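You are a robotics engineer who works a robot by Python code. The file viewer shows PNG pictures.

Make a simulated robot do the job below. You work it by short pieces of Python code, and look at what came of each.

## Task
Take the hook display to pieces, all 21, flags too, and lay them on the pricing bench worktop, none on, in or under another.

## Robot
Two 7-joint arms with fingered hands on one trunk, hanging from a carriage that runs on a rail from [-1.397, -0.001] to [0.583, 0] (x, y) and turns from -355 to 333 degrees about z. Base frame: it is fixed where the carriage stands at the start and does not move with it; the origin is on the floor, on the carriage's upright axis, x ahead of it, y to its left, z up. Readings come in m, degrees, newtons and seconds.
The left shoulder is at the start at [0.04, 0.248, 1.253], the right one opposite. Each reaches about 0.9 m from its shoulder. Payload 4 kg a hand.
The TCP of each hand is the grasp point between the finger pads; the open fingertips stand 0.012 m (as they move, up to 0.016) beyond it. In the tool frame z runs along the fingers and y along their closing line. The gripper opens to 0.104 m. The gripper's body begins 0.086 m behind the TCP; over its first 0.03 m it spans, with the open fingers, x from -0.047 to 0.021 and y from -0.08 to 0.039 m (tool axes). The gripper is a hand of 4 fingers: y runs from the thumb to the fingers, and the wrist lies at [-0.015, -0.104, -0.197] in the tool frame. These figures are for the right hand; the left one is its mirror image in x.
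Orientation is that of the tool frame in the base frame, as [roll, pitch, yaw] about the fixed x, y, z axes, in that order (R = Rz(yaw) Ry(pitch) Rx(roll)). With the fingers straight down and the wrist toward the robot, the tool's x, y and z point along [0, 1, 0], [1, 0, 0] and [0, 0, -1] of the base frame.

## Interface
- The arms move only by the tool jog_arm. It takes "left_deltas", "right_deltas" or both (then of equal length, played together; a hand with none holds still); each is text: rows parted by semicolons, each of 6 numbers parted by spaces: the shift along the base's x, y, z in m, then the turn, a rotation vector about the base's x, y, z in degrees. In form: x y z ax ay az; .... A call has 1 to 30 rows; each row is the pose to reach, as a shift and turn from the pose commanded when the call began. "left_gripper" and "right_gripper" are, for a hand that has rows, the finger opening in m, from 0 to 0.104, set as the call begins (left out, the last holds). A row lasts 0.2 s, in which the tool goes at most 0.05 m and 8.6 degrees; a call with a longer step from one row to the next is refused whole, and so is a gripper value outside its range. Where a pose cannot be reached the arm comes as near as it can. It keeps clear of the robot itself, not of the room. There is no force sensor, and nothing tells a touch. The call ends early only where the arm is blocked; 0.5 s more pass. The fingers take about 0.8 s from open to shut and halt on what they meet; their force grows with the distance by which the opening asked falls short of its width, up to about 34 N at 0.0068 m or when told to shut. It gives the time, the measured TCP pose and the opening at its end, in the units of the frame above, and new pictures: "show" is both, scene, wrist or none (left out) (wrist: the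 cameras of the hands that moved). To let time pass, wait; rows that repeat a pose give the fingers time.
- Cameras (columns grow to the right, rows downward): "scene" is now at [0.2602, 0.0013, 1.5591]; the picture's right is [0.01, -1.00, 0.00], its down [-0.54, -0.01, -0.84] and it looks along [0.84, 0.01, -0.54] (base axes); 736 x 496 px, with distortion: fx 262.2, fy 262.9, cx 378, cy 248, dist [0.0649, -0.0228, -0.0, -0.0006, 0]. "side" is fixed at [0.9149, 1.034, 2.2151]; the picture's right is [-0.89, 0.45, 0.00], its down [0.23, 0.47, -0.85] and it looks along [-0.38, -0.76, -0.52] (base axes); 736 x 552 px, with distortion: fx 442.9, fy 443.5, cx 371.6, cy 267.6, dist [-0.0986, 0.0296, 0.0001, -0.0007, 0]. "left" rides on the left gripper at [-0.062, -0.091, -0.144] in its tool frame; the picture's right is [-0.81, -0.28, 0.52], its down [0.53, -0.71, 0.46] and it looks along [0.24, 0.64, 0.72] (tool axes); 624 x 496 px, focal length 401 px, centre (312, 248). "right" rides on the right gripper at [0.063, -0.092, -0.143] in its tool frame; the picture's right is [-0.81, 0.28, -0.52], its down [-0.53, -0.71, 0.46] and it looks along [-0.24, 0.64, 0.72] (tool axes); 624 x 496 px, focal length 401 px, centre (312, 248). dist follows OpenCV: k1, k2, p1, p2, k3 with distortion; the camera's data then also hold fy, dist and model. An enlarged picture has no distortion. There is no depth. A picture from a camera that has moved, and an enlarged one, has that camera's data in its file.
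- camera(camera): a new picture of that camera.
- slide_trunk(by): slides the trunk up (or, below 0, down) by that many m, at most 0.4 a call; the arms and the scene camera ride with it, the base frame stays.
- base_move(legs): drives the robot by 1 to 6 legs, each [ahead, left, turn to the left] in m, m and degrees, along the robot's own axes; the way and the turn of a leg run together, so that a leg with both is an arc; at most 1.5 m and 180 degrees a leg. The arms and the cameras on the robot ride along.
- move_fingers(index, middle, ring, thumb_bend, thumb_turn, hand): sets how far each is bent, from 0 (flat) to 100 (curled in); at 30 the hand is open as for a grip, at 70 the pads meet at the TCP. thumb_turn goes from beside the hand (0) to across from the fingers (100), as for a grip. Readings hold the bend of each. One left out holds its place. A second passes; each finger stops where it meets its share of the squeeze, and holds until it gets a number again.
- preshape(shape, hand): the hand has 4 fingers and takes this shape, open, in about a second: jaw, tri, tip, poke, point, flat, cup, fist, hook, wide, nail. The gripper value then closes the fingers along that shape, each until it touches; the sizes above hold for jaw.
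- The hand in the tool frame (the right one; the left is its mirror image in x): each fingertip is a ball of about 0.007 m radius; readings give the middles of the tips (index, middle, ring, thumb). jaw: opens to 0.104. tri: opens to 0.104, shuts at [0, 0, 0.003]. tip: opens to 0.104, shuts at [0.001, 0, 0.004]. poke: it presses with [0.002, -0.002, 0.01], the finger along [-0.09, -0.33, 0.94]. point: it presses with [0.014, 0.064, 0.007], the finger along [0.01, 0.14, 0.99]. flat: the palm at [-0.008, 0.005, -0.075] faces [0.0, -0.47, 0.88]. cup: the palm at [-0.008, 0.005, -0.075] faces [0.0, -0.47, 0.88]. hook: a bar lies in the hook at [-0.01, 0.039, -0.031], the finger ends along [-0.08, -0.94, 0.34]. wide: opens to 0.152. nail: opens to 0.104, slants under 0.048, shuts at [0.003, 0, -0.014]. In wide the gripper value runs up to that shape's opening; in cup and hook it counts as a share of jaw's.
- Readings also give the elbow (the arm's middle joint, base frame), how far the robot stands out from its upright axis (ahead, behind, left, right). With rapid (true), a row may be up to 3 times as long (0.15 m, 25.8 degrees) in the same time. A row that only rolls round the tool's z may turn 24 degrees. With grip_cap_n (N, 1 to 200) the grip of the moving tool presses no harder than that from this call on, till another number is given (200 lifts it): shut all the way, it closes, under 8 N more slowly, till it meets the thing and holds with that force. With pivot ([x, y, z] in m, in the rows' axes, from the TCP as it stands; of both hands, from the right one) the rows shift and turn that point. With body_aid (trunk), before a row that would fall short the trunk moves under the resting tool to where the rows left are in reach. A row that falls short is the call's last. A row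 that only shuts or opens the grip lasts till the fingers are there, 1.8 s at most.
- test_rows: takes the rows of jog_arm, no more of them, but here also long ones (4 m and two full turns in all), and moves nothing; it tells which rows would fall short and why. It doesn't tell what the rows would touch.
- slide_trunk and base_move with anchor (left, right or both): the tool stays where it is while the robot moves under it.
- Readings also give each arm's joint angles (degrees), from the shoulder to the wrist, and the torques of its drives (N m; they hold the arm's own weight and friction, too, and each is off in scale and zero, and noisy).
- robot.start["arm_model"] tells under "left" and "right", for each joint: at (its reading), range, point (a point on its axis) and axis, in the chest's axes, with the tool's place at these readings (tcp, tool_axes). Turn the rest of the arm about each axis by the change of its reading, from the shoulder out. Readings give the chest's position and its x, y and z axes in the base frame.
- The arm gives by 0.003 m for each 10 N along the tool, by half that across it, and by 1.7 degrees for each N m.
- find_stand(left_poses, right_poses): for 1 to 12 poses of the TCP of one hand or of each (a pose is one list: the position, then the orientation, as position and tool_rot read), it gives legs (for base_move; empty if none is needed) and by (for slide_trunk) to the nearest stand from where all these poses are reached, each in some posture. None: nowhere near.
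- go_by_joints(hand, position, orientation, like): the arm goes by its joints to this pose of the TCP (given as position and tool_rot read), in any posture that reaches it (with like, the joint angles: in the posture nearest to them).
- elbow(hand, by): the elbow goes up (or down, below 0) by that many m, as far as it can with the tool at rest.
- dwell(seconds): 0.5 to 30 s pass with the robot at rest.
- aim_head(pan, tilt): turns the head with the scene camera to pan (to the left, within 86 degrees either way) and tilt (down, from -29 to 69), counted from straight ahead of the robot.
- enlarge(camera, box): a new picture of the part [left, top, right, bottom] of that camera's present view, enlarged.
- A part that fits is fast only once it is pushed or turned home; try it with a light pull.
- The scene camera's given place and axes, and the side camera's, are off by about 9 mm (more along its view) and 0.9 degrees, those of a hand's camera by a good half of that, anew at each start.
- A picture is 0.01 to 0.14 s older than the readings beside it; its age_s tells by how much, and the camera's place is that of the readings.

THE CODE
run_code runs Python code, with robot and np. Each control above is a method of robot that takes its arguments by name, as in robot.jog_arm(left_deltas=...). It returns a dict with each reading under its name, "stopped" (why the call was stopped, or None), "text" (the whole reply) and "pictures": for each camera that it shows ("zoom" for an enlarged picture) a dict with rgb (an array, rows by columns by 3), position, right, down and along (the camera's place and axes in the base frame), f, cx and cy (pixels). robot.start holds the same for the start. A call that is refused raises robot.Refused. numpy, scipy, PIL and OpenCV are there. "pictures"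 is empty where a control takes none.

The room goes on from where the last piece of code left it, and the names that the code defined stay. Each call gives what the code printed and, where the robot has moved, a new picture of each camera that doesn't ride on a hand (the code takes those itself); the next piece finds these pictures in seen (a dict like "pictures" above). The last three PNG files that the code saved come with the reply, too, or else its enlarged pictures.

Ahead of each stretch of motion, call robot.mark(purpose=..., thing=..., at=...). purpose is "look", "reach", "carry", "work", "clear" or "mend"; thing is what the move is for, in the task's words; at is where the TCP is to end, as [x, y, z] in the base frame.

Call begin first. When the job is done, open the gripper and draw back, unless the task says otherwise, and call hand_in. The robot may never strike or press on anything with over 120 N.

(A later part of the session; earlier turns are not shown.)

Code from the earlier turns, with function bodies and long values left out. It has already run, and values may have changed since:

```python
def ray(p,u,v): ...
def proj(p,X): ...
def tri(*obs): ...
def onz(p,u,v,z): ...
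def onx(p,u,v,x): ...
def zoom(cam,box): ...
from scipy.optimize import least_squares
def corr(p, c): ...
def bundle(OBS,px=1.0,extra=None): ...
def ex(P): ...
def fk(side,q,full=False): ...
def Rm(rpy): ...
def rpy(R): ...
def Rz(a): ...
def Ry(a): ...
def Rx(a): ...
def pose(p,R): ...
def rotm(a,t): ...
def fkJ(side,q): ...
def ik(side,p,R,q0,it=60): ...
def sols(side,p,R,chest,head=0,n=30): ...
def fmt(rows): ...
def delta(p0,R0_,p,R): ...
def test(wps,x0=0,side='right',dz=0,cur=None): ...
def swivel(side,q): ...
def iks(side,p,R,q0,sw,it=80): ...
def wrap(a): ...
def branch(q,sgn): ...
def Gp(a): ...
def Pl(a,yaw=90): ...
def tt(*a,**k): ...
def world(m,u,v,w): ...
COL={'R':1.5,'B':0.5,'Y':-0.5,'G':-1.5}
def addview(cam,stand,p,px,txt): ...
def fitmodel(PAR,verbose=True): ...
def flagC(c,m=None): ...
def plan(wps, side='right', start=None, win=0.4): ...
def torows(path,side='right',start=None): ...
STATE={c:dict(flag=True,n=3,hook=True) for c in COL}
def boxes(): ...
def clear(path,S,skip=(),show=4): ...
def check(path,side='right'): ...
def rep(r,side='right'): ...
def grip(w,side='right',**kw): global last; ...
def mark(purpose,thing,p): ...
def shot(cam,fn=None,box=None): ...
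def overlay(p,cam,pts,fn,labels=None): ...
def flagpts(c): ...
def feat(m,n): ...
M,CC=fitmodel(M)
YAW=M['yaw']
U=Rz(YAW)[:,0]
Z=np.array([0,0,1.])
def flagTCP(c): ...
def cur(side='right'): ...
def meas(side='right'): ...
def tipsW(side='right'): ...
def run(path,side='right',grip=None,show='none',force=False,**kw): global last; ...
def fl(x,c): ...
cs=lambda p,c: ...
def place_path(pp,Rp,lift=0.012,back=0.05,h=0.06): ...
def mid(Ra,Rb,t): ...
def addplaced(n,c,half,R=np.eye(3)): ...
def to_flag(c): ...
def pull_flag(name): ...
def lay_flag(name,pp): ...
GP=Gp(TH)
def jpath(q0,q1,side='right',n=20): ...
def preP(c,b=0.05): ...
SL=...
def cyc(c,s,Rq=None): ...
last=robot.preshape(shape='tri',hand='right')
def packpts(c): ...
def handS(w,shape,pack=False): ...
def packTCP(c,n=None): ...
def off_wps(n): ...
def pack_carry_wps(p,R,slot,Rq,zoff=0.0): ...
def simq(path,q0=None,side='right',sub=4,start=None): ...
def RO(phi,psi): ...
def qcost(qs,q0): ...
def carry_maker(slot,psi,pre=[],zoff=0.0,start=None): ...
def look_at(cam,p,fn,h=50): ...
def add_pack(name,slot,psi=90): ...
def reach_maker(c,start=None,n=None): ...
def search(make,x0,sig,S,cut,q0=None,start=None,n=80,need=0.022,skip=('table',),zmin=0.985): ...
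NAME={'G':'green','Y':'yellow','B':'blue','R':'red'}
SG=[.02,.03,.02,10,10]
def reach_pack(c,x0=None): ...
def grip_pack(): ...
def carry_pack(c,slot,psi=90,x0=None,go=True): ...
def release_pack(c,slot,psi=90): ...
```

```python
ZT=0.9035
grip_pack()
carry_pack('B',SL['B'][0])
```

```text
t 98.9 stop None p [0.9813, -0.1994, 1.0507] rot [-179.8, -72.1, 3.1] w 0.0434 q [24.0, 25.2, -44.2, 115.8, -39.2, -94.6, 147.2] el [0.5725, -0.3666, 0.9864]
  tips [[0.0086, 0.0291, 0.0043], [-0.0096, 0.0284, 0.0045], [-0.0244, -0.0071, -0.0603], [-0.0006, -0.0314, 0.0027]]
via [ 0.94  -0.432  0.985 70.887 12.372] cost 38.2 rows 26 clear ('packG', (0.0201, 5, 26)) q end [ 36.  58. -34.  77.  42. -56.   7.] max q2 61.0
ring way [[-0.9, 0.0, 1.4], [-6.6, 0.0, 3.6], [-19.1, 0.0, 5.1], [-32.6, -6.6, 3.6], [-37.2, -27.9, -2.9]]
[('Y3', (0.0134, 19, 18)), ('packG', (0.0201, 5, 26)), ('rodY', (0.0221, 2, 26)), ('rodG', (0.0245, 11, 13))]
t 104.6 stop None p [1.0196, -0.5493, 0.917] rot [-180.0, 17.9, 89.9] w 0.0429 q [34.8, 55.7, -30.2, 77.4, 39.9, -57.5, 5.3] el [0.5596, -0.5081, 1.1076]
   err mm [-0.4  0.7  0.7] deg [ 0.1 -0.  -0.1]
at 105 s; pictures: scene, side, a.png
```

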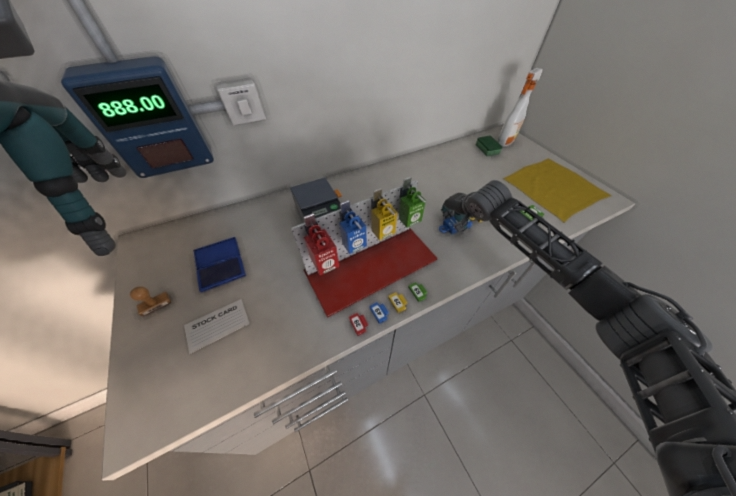

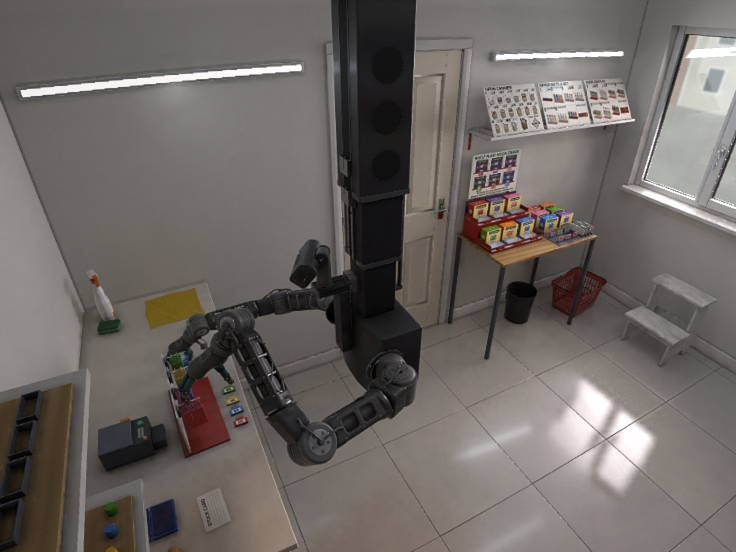

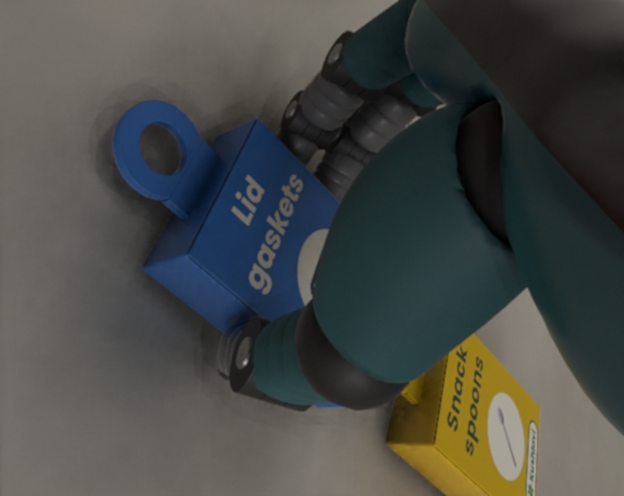

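```python
release_pack('B',SL['B'][0])
reach_pack('R',x0=[0.92,-0.42,0.99,70,20])
shot('right','c.png',box=[170,170,470,496])
look_at('side',[1.02,-0.6,0.91],'a.png',30)
pa=carry_pack('R',SL['R'][0],go=False)
```

```text
t 105.9 stop None p [1.0197, -0.5494, 0.9171] rot [-180.0, 17.8, 89.8] w 0.0648 q [34.8, 55.7, -30.2, 77.3, 39.9, -57.4, 5.2] el [0.5596, -0.5081, 1.1076]
  tips [[0.009, 0.0382, 0.0041], [-0.0096, 0.0378, 0.0036], [-0.0249, -0.0071, -0.0562], [0.0001, -0.0392, 0.0027]]
via [ 0.945 -0.43   0.985 91.823 53.47 ] cost 36.9 rows 22 clear ('rodG', (0.0244, 6, 7)) q end [ 24.  10. -47. 108. -50. -97. 144.] max q2 59.0
[('packR', (0.008, 17, 0)), ('packB', (0.0159, 18, 4)), ('rodG', (0.0244, 6, 7)), ('packG', (0.0244, 6, 4))]
t 110.8 stop None p [0.9771, -0.1134, 1.0493] rot [-179.9, -72.2, 3.3] w 0.0676 q [24.3, 10.0, -47.4, 108.5, -50.3, -96.5, 143.9] el [0.5803, -0.2823, 0.9663]
   err mm [0.3 0.9 0.4] deg [ 0.  -0.2  0.1]
via [ 0.893  0.019  1.002 44.099 13.377] cost 33.1 rows 24 clear ('rodR', (0.0406, 0, 24)) q end [  35.   -6.  -60.   92.  -14. -107.   47.] max q2 11.0
ring way [[-1.2, 0.0, 1.3], [-7.8, 0.0, 3.1], [-21.6, -0.0, 4.4], [-36.0, 10.6, 1.0], [-44.9, 39.1, -9.5]]
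[('rodR', (0.0406, 0, 24)), ('packR', (0.0479, 0, 20)), ('ringR', (0.0588, 0, 20)), ('base', (0.074, 1, 18))]
at 111 s; pictures: scene, side, b.png, c.png, a.png
```

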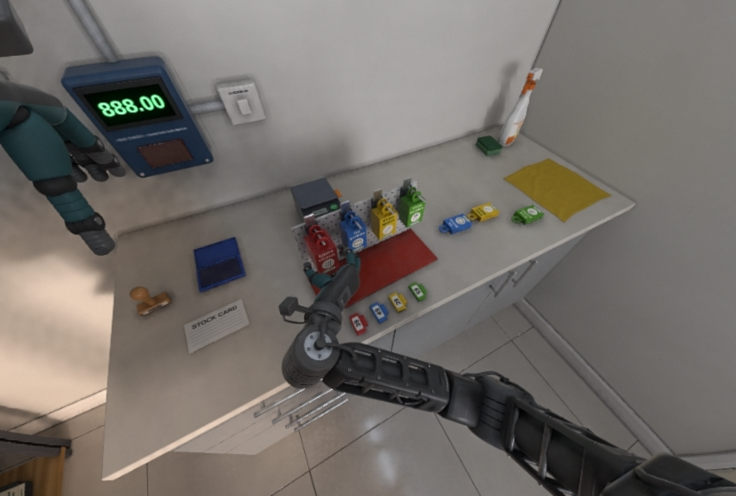

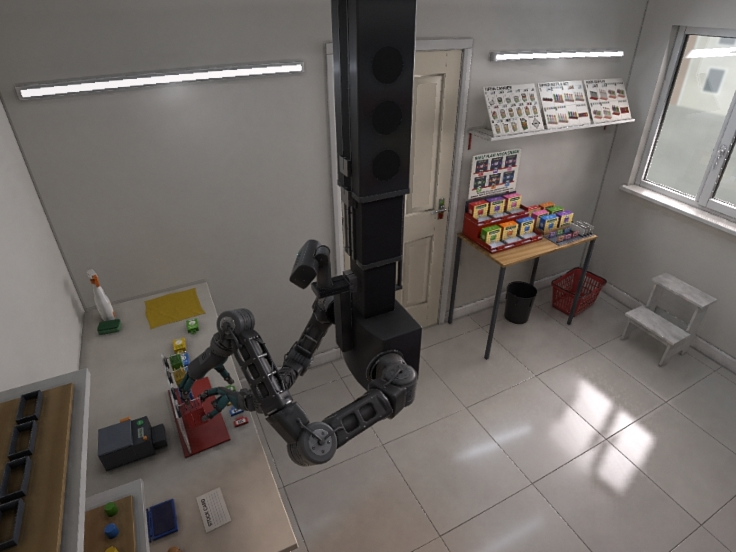

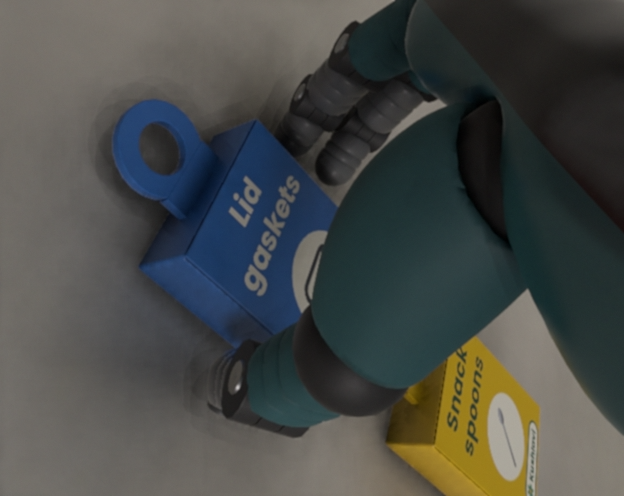

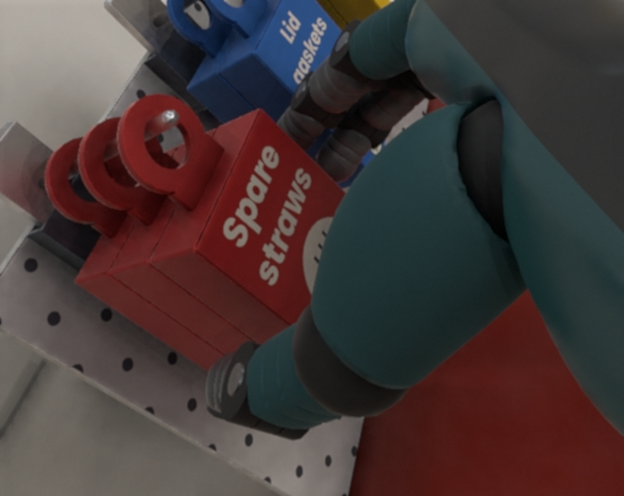

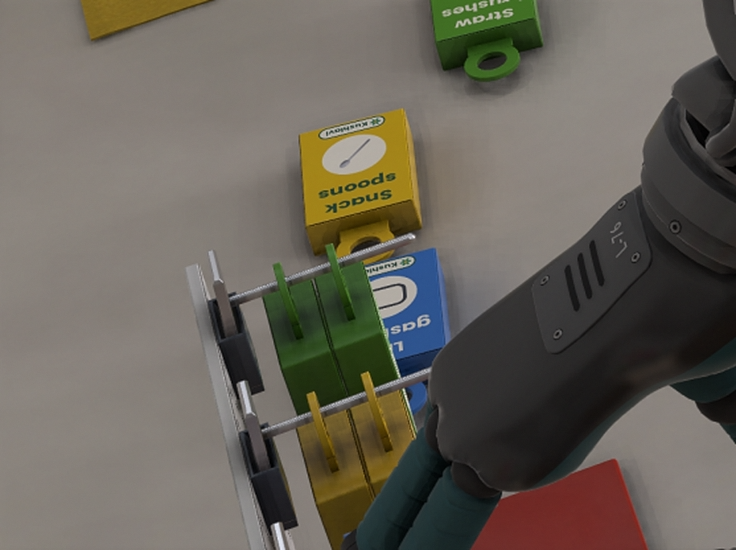

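```python
grip_pack()
carry_pack('R',SL['R'][0],x0=[0.893,0.0,1.0,50,25])
```

```text
t 112.1 stop None p [0.9769, -0.1135, 1.0493] rot [-179.9, -72.1, 3.4] w 0.0436 q [24.2, 10.0, -47.4, 108.6, -50.3, -96.5, 143.9] el [0.5803, -0.2823, 0.9663]
  tips [[0.0083, 0.0283, 0.0042], [-0.0086, 0.027, 0.0037], [-0.0246, -0.0069, -0.0602], [-0.0005, -0.032, 0.0033]]
via [ 0.899  0.002  1.    41.302 13.331] cost 33.1 rows 24 clear ('rodR', (0.0391, 0, 24)) q end [  35.   -6.  -61.   92.  -13. -108.   48.] max q2 11.0
ring way [[-1.2, 0.0, 1.3], [-7.7, 0.0, 3.1], [-21.3, -0.0, 4.3], [-35.6, 9.8, 0.6], [-44.3, 36.7, -11.1]]
[('rodR', (0.0391, 0, 24)), ('packR', (0.0471, 0, 20)), ('ringR', (0.0582, 0, 20)), ('base', (0.0687, 2, 18))]
t 117.3 stop None p [0.8661, 0.0702, 0.9172] rot [-179.8, 17.9, 89.8] w 0.0426 q [47.7, -0.2, -72.0, 92.1, 4.7, -108.7, 60.9] el [0.6752, -0.2171, 1.042]
   err mm [0.1 0.2 0.9] deg [ 0.1  0.2 -0.3]
at 117 s; pictures: scene, side, a.png
```

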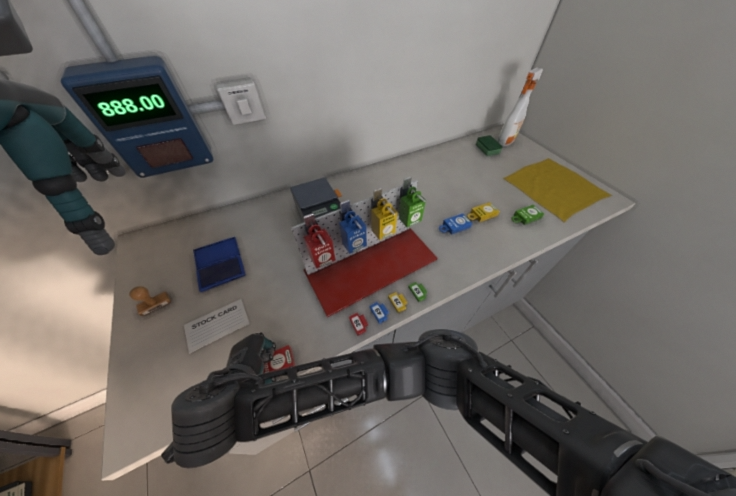

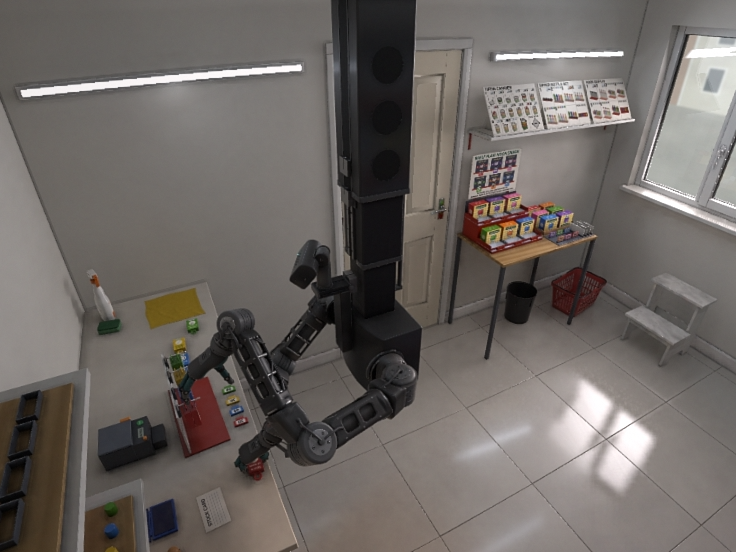

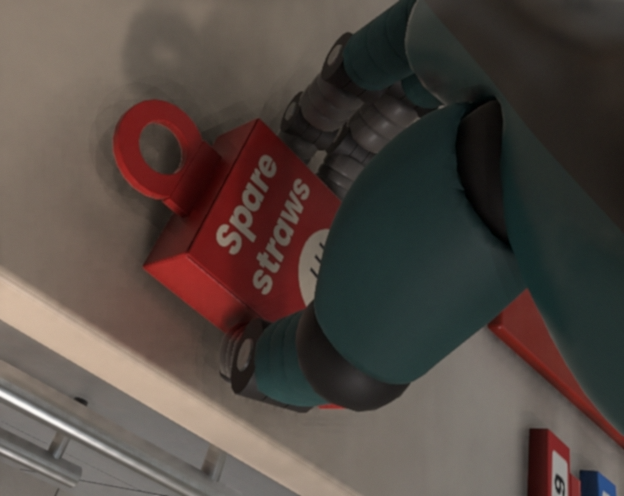

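```python
release_pack('R',SL['R'][0])
reach_pack('R',x0=[0.90,-0.02,1.0,50,25])
shot('right','c.png',box=[170,170,470,496])
```

```text
t 118.6 stop None p [0.8661, 0.0703, 0.9176] rot [-179.8, 17.9, 89.8] w 0.063 q [47.7, -0.2, -72.0, 92.1, 4.7, -108.7, 60.8] el [0.6752, -0.2171, 1.042]
  tips [[0.0087, 0.0375, 0.0035], [-0.0075, 0.038, 0.0044], [-0.0253, -0.0068, -0.0554], [-0.0004, -0.0398, 0.0031]]
via [ 0.923 -0.017  0.993 34.007 18.839] cost 31.9 rows 22 clear ('R3', (0.0283, 1, 0)) q end [ 29.  12. -50. 105. -46. -98. 147.] max q2 14.0
[('packB', (0.0078, 18, 5)), ('packR', (0.008, 17, 0)), ('R3', (0.0283, 1, 0)), ('ringB', (0.03, 18, 5))]
t 124.2 stop None p [0.9954, -0.1126, 1.049] rot [179.9, -72.1, 3.7] w 0.0664 q [28.5, 11.4, -49.2, 105.0, -46.3, -96.9, 146.5] el [0.6011, -0.2864, 0.9796]
   err mm [-1.5  0.5  0.8] deg [-0.  -0.1  0.3]
at 124 s; pictures: scene, side, b.png, c.png
```

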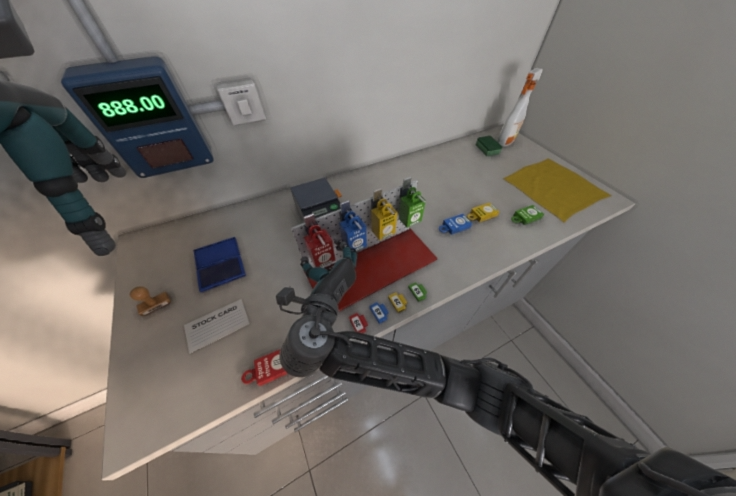

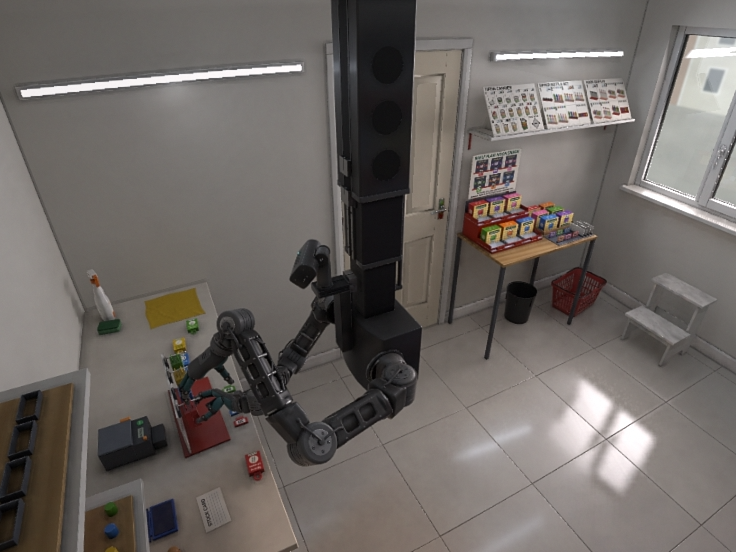

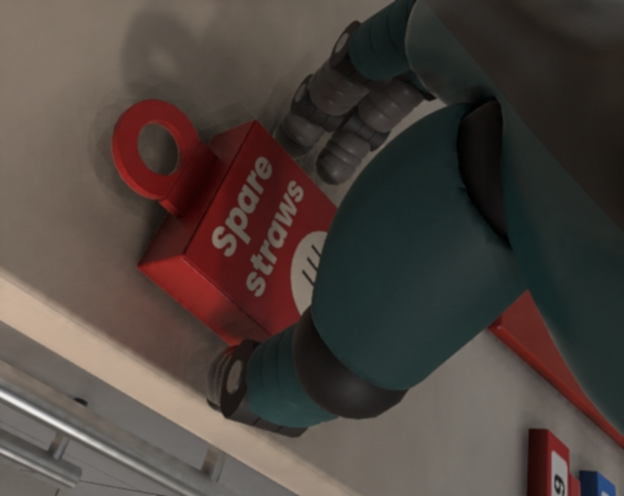

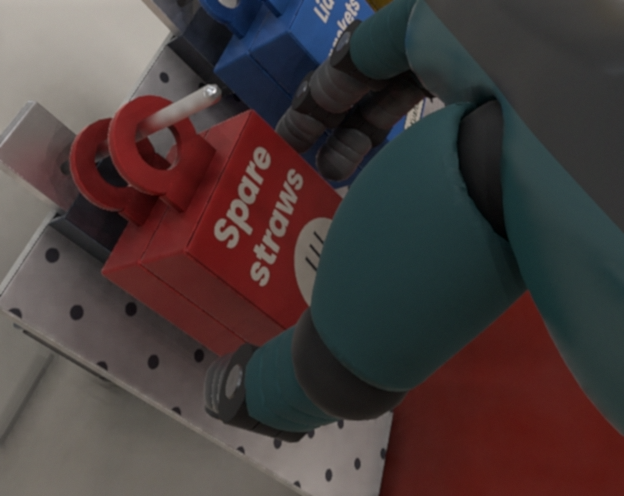

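```python
WB=[170,170,470,496]; Wref=shot('right',box=WB); qref=cs(Wref,'right'); pref,Rref=meas()
def packoff(tfr,tfl,ref=((260,111),(196,249))):
    Q=Rref@GP.T@Rz(YAW); c0=pref+Rref[:,2]*0.0035
    def pix(d): return np.concatenate([proj(qref,c0+Q@(np.array([-.009,s*.0245,.0335])+d)) for s in (-1,1)])
    base=pix(np.zeros(3)); tgt=np.r_[np.array(tfr)-ref[0],np.array(tfl)-ref[1]]
    s=least_squares(lambda d:np.r_[(pix(d/1000)-base-tgt)/1.0,d/[4,1.5,1.2]],np.zeros(3)); return s.x.round(1)
print(packoff((250,111),(185,247)))
def grip_pack(du=0.0):
    if abs(du)<0.0012: grip(0.03,grip_cap_n=10)
    else:
        p,R=cur(); run([(p+U*du,R)]*4,grip=0.03,grip_cap_n=10)
    print('w',last['right_gripper_width'],last['right_fingertips'])
    assert 0.04<last['right_gripper_width']<0.052
grip_pack(0.0025)
shot('right','b.png',box=WB)
carry_pack('R',SL['R'][1],x0=[0.89,-0.07,1.0,50,30])
```

```text
[ 3.6 -0.6  1. ]
t 125.4 stop None p [0.9988, -0.1123, 1.049] rot [179.9, -72.2, 3.7] w 0.0444 q [28.7, 11.2, -49.0, 104.4, -46.1, -96.6, 146.6] el [0.6033, -0.2901, 0.9803]
   err mm [-0.6  0.7  0.8] deg [-0.  -0.2  0.3]
w 0.0444 [[0.0076, 0.0291, 0.0035], [-0.009, 0.0291, 0.0038], [-0.0248, -0.007, -0.0604], [0.0002, -0.0306, 0.0035]]
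via [ 0.917 -0.061  0.994 29.527 13.399] cost 32.8 rows 25 clear ('R3', (0.0307, 14, 26)) q end [  39.   18.  -64.  110.    3. -108.   53.] max q2 19.0
ring way [[-1.1, -0.0, 1.3], [-7.4, -0.0, 3.3], [-19.5, 0.0, 4.6], [-33.7, 0.0, 5.1], [-49.9, 2.4, 3.3], [-61.9, 17.3, -11.8], [-66.7, 42.4, -37.8]]
[('base', (0.0144, 18, 14)), ('R3', (0.0151, 18, 26)), ('red flag', (0.0274, 17, 18)), ('rodR', (0.0553, 0, 24))]
t 130.7 stop None p [0.8638, -0.05, 0.9178] rot [-179.9, 17.7, 90.3] w 0.0434 q [38.4, 17.7, -62.7, 110.9, 1.8, -107.5, 52.2] el [0.6367, -0.3201, 1.011]
   err mm [-2.2  0.   1.5] deg [0.3 0.1 0.3]
at 131 s; pictures: scene, side, b.png, a.png
```

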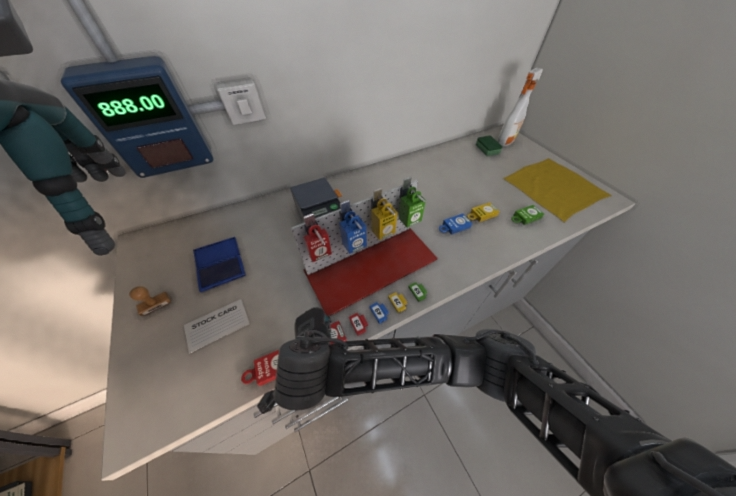

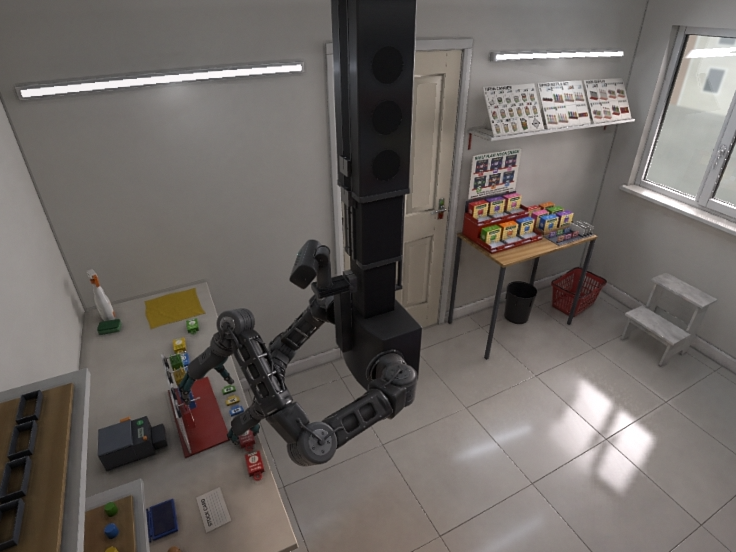

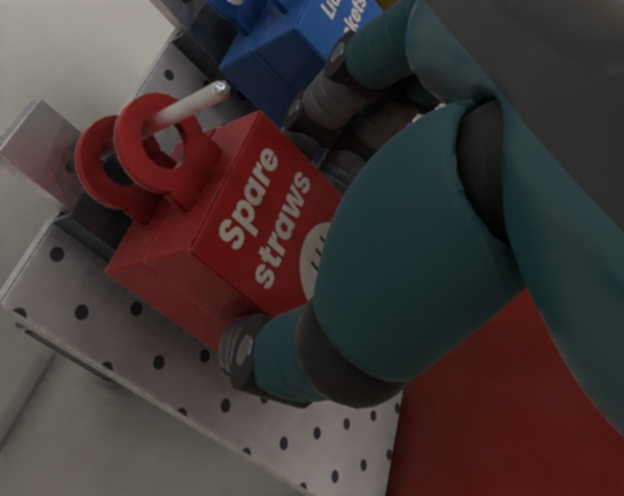

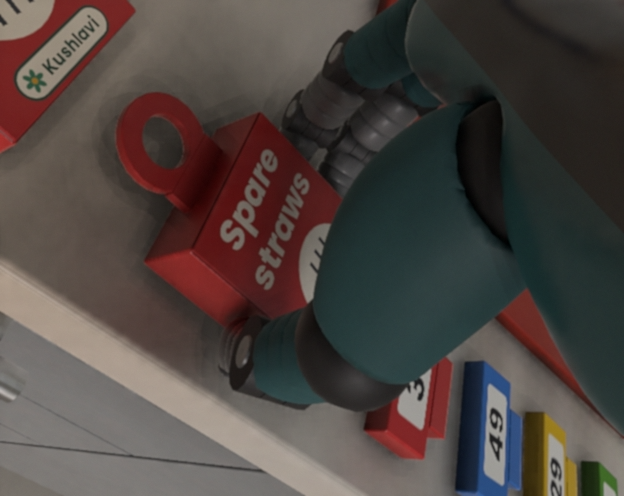

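```python
def packTCP(c,n=None):
    n=n or STATE[c]['n']; uf=-0.0799+0.0217*(3-n); zc=(M['kz0']+M['kz1'])/2-0.0005*(3-n)
    return world(M,uf+0.009,COL[c]*M['s'],zc+0.003)-GP[:,2]*0.0035
release_pack('R',SL['R'][1])
reach_pack('B',x0=[0.90,-0.12,1.0,45,25])
shot('right','c.png',box=WB)
```

```text
t 131.9 stop None p [0.8637, -0.0499, 0.918] rot [-179.9, 17.7, 90.2] w 0.0623 q [38.4, 17.7, -62.7, 110.9, 1.8, -107.5, 52.2] el [0.6367, -0.3201, 1.011]
  tips [[0.0096, 0.0382, 0.0035], [-0.0088, 0.0379, 0.004], [-0.0249, -0.0072, -0.056], [-0.0003, -0.0402, 0.0025]]
via [ 0.923 -0.11   0.985 37.019 21.197] cost 31.0 rows 22 clear ('R2', (0.0272, 1, 0)) q end [ 20.  17. -36. 111. -45. -87. 141.] max q2 21.0
[('packY', (0.007, 18, 5)), ('packB', (0.008, 17, 0)), ('packR', (0.0162, 18, 0)), ('R2', (0.0272, 1, 0))]
t 136.8 stop None p [1.0029, -0.1975, 1.0482] rot [-179.3, -72.1, 2.7] w 0.065 q [20.2, 16.7, -36.3, 111.6, -44.6, -87.4, 141.3] el [0.5626, -0.326, 0.9655]
   err mm [-0.6  1.3 -0.2] deg [ 0.2 -0.1  0. ]
at 137 s; pictures: scene, side, b.png, c.png
```

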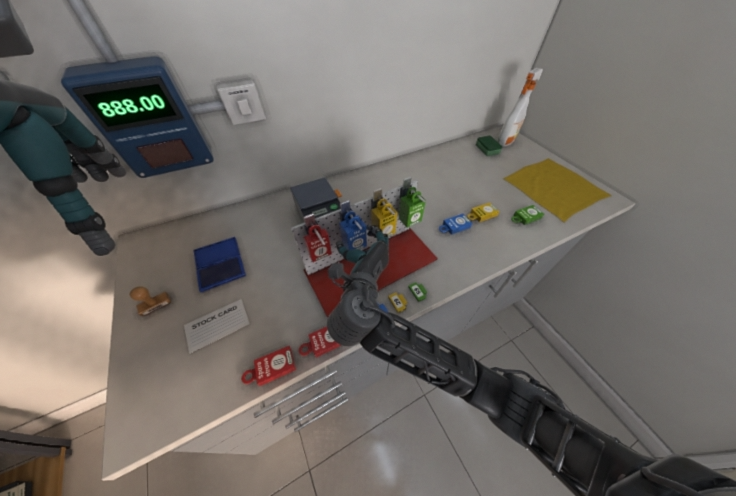

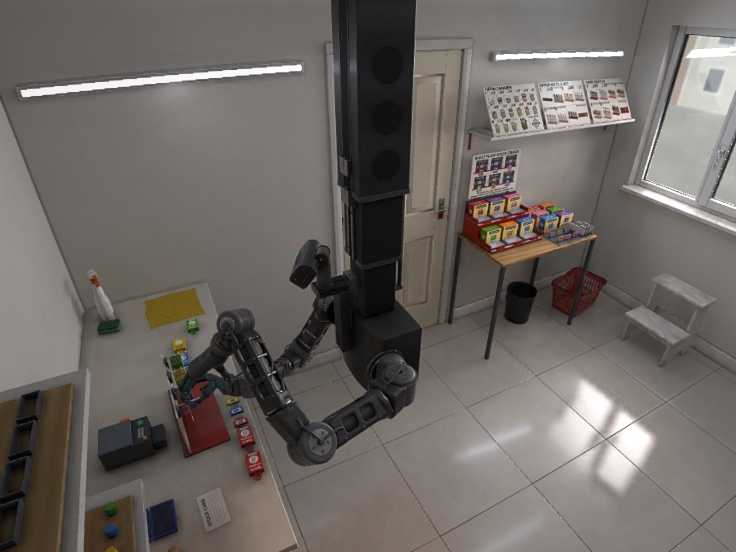

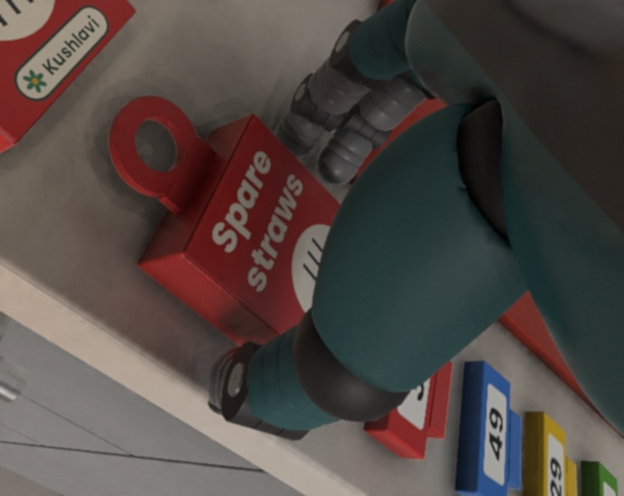

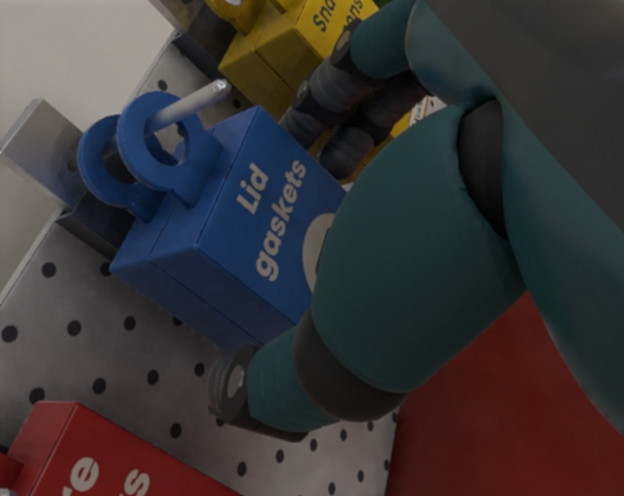

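```python
SL['B'][1]=(0.94,-0.548); SL['B'][2]=(0.862,-0.548); SL['Y'][1]=(0.94,-0.667); SL['Y'][2]=(0.862,-0.667); SL['G'][1]=(0.863,-0.786); SL['R'][2]=(0.868,-0.425)
def release_pack(c,slot,psi=90):
    mark('clear',NAME[c]+' pack',cur()[0]); grip(0.058); add_pack(c+str(STATE[c]['n']+1),slot,psi)
    shot('right','b.png',box=WB)
grip_pack()
carry_pack('B',SL['B'][1],x0=[0.93,-0.42,0.99,70,20])
```

```text
t 138.1 stop None p [1.0027, -0.1978, 1.048] rot [-179.3, -72.0, 2.7] w 0.0438 q [20.1, 16.7, -36.3, 111.7, -44.6, -87.4, 141.3] el [0.5626, -0.326, 0.9655]
  tips [[0.0089, 0.0297, 0.004], [-0.0078, 0.0286, 0.0035], [-0.0251, -0.0073, -0.0614], [-0.0003, -0.0312, 0.0035]]
w 0.0438 [[0.0089, 0.0297, 0.004], [-0.0078, 0.0286, 0.0035], [-0.0251, -0.0073, -0.0614], [-0.0003, -0.0312, 0.0035]]
via [ 0.94  -0.342  0.985 66.056 25.64 ] cost 40.0 rows 26 clear ('packY', (0.0204, 4, 26)) q end [ 12.  68. -18.  96.  42. -56.  15.] max q2 71.0
ring way [[-1.4, -0.0, 1.2], [-8.3, -0.0, 2.8], [-20.8, -0.0, 3.9], [-35.1, 0.0, 4.4], [-50.1, -2.1, 4.0], [-57.2, -12.4, -1.2], [-54.3, -30.4, -11.6]]
[('B3', (0.0076, 19, 5)), ('packY', (0.0204, 4, 26)), ('packG', (0.021, 6, 24)), ('rodB', (0.0283, 0, 25))]
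t 143.8 stop None p [0.9381, -0.5465, 0.9173] rot [179.9, 17.7, 89.7] w 0.0429 q [12.4, 68.2, -18.0, 96.1, 42.0, -55.7, 15.1] el [0.4851, -0.5459, 1.1343]
   err mm [-1.9  1.5  1. ] deg [ 0.3 -0.1 -0.3]
at 144 s; pictures: scene, side, a.png
```

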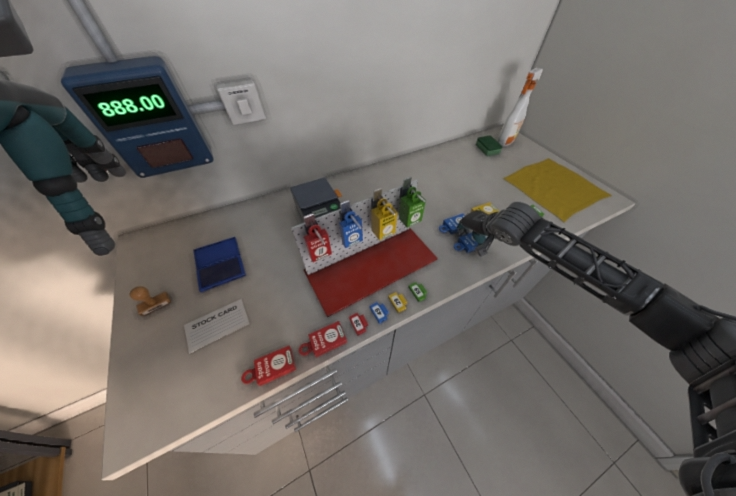

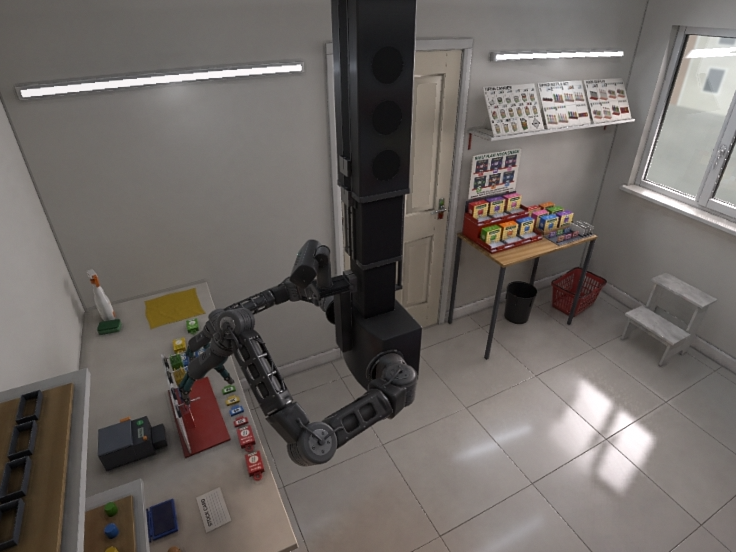

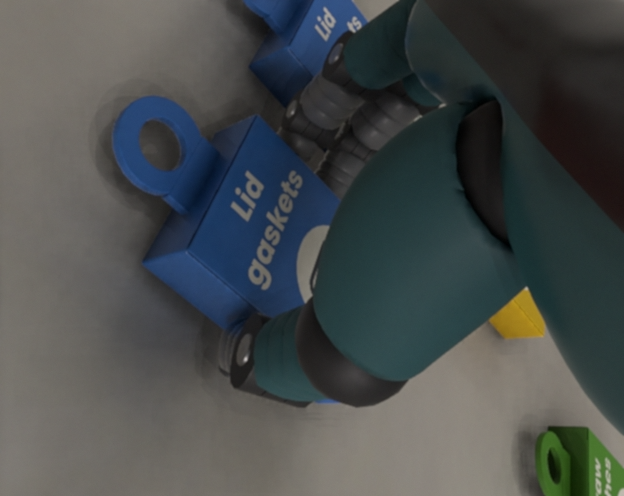

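```python
def reach_pack(c,x0=None):
    p,R=cur(); pt=packTCP(c)
    if x0 is None: x0=[0.93,-0.5,1.0,79,31] if p[1]<-0.52 else [0.89,.5*(p[1]+pt[1]),1.01,65,45]
    path,x,qs=search(reach_maker(c),x0,SG,handS(.064,'tri'),(3,6))
    cl=clear(path[3:],handS(.064,'tri')); print(cl); assert cl[0][1][0]>0.004
    mark('reach',NAME[c]+' pack',pt); run(path,grip=0.064)
release_pack('B',SL['B'][1])
reach_pack('Y',x0=[0.93,-0.43,0.99,70,30])
shot('right','c.png',box=WB)
```

```text
t 145.0 stop None p [0.9386, -0.5468, 0.9166] rot [179.9, 17.7, 89.6] w 0.0599 q [12.7, 68.1, -18.0, 95.9, 42.0, -55.7, 14.9] el [0.4871, -0.5476, 1.1322]
  tips [[0.0091, 0.0358, 0.0039], [-0.0092, 0.0363, 0.003], [-0.025, -0.0066, -0.0553], [0.0003, -0.0386, 0.0024]]
via [ 0.946 -0.369  0.995 65.25  38.687] cost 34.0 rows 22 clear ('packG', (0.024, 8, 4)) q end [ 13.  20. -22. 115. -40. -77. 136.] max q2 70.0
[('packY', (0.007, 18, 0)), ('packG', (0.0076, 18, 5)), ('packB', (0.0171, 18, 0)), ('ringY', (0.0295, 18, 4))]
t 149.8 stop None p [1.0079, -0.2845, 1.049] rot [-179.7, -72.2, 3.1] w 0.065 q [12.9, 20.5, -22.4, 115.0, -39.4, -76.8, 136.3] el [0.5269, -0.3508, 0.9598]
   err mm [-0.6  0.1  0.6] deg [ 0.1 -0.2  0.1]
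at 150 s; pictures: scene, side, b.png, c.png
```

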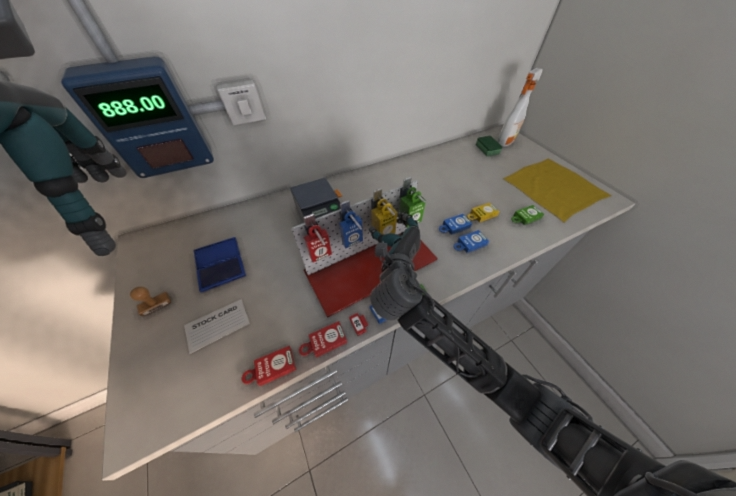

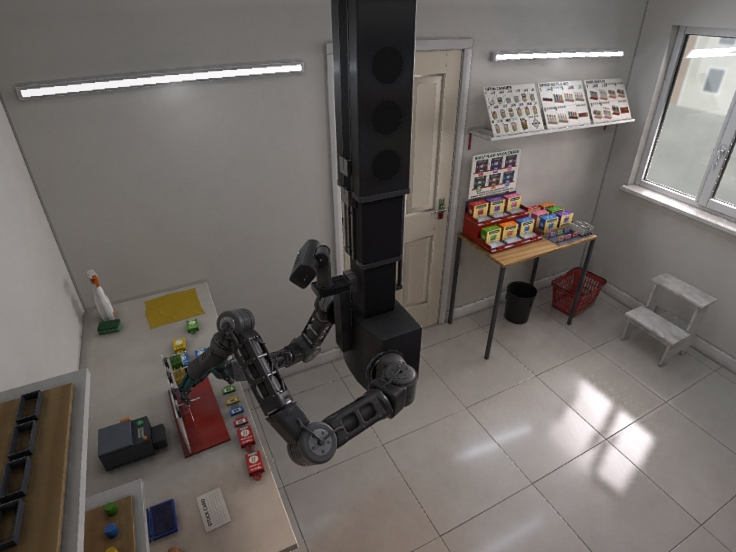

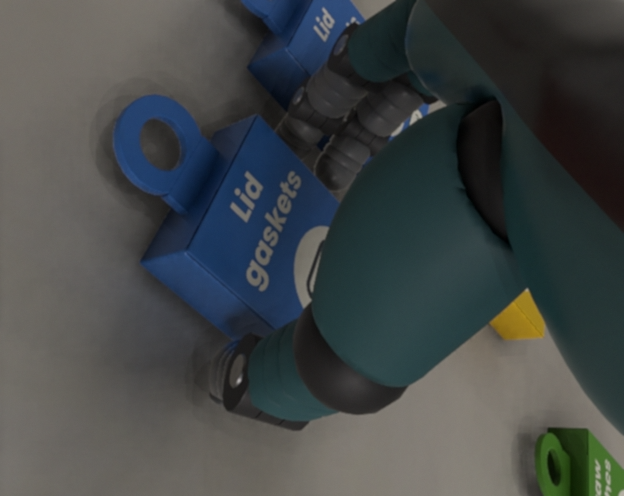

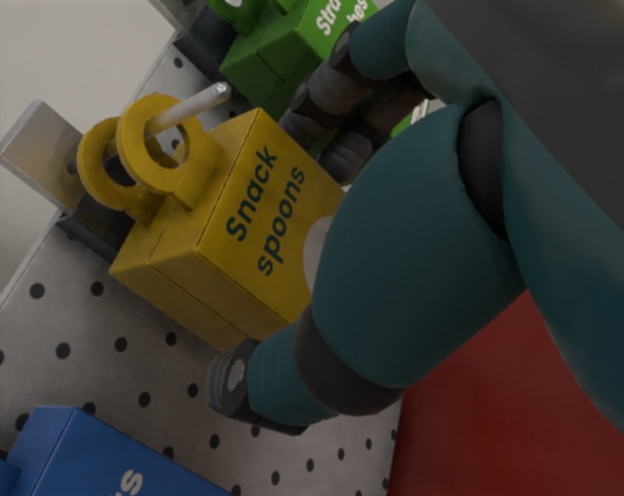

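```python
SL['Y'][1]=(0.94,-0.666)
grip_pack()
carry_pack('Y',SL['Y'][1],x0=[0.945,-0.46,0.99,80,30])
```

```text
t 151.1 stop None p [1.0076, -0.285, 1.0488] rot [-179.9, -72.2, 3.3] w 0.043 q [12.9, 20.6, -22.4, 115.0, -39.4, -76.8, 136.3] el [0.528, -0.3521, 0.9624]
  tips [[0.0091, 0.028, 0.0034], [-0.0101, 0.0282, 0.0039], [-0.0251, -0.007, -0.0604], [0.0, -0.0321, 0.0032]]
w 0.043 [[0.0091, 0.028, 0.0034], [-0.0101, 0.0282, 0.0039], [-0.0251, -0.007, -0.0604], [0.0, -0.0321, 0.0032]]
via [ 0.94  -0.434  0.985 76.53  36.329] cost 41.6 rows 26 clear ('packG', (0.0225, 6, 26)) q end [ 14.  67. -12.  77.  55. -49.  -8.] max q2 71.0
ring way [[-1.2, 0.0, 1.3], [-7.7, 0.0, 3.1], [-19.9, 0.0, 4.4], [-34.1, 0.0, 4.9], [-49.5, -1.3, 4.9], [-57.5, -9.1, 1.1], [-55.7, -23.0, -7.2]]
[('Y3', (0.0074, 19, 5)), ('B2', (0.0131, 19, 26)), ('G3', (0.0144, 17, 18)), ('packG', (0.0225, 6, 26))]
t 156.8 stop None p [0.9393, -0.6661, 0.9162] rot [-179.9, 18.1, 90.0] w 0.0433 q [14.2, 66.4, -11.4, 76.7, 54.4, -49.6, -9.2] el [0.4916, -0.5446, 1.1304]
   err mm [-0.7 -0.1 -0.1] deg [-0.1  0.1 -0. ]
at 157 s; pictures: scene, side, a.png
```

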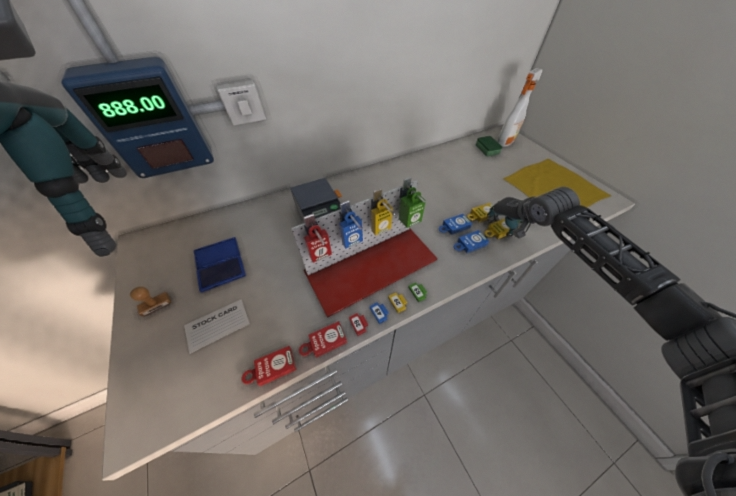

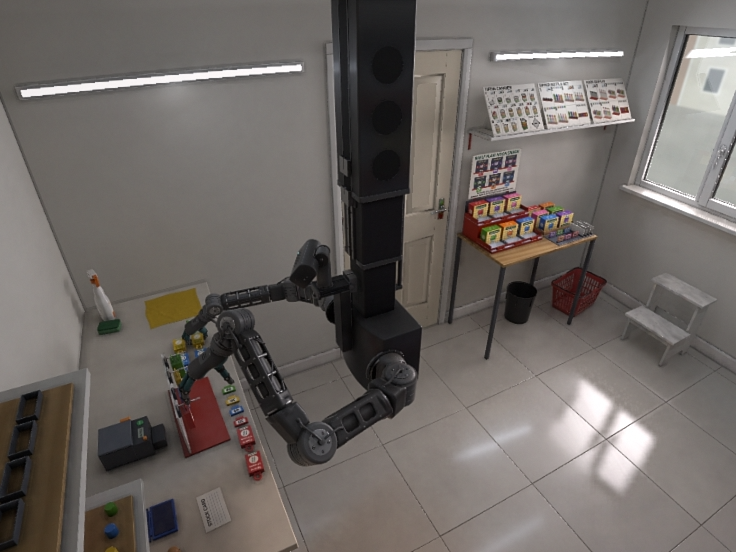

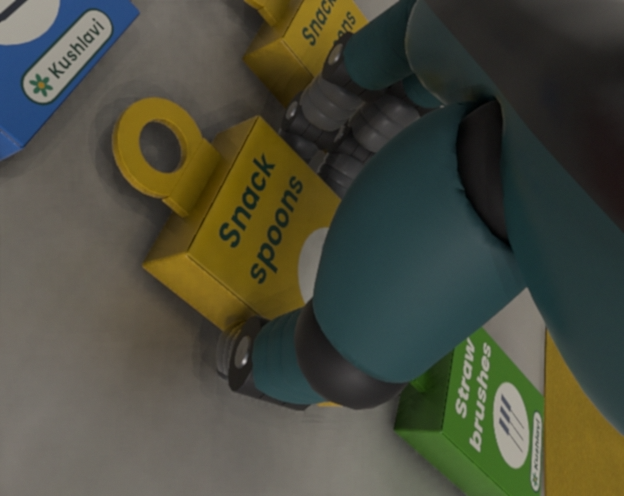

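```python
release_pack('Y',SL['Y'][1])
reach_pack('G',x0=[0.96,-0.52,0.99,75,35])
shot('right','c.png',box=WB)
pa=carry_pack('G',SL['G'][1],x0=[0.95,-0.52,0.99,85,30],go=False)
```

```text
t 158.0 stop None p [0.9393, -0.6661, 0.9164] rot [-179.9, 18.1, 90.0] w 0.0576 q [14.3, 66.4, -11.4, 76.8, 54.4, -49.7, -9.1] el [0.4916, -0.5446, 1.1304]
  tips [[0.0089, 0.0351, 0.0046], [-0.0087, 0.0369, 0.0041], [-0.0248, -0.0067, -0.0581], [0.0001, -0.037, 0.0031]]
via [ 0.994 -0.503  0.985 64.776 42.599] cost 34.9 rows 22 clear ('Y2', (0.0301, 0, 0)) q end [  7.  13.  -3. 115. -35. -62. 122.] max q2 69.0
[('packG', (0.007, 18, 0)), ('packY', (0.0171, 18, 0)), ('ringG', (0.0295, 18, 4)), ('Y2', (0.0301, 0, 0))]
t 162.8 stop None p [1.0122, -0.371, 1.0483] rot [179.8, -72.2, 3.6] w 0.0625 q [7.0, 14.3, -3.6, 114.8, -34.3, -62.0, 123.2] el [0.4977, -0.3246, 0.9423]
   err mm [-1.2 -0.6 -0.1] deg [-0.  -0.2  0.1]
via [ 0.942 -0.5    1.007 73.047 17.806] cost 42.9 rows 27 clear ('rodG', (0.0242, 0, 25)) q end [  2.  63.  14.  64.  65. -52. -38.] max q2 66.0
ring way [[-1.3, -0.0, 1.2], [-8.1, 0.0, 2.9], [-20.4, -0.0, 4.1], [-34.7, 0.0, 4.6], [-49.8, -1.6, 4.6], [-57.5, -10.2, 1.5], [-55.1, -25.4, -5.5]]
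[('G3', (0.0093, 20, 5)), ('rodG', (0.0242, 0, 25)), ('Y2', (0.0426, 14, 20)), ('B2', (0.0467, 8, 18))]
at 163 s; pictures: scene, side, b.png, c.png
```

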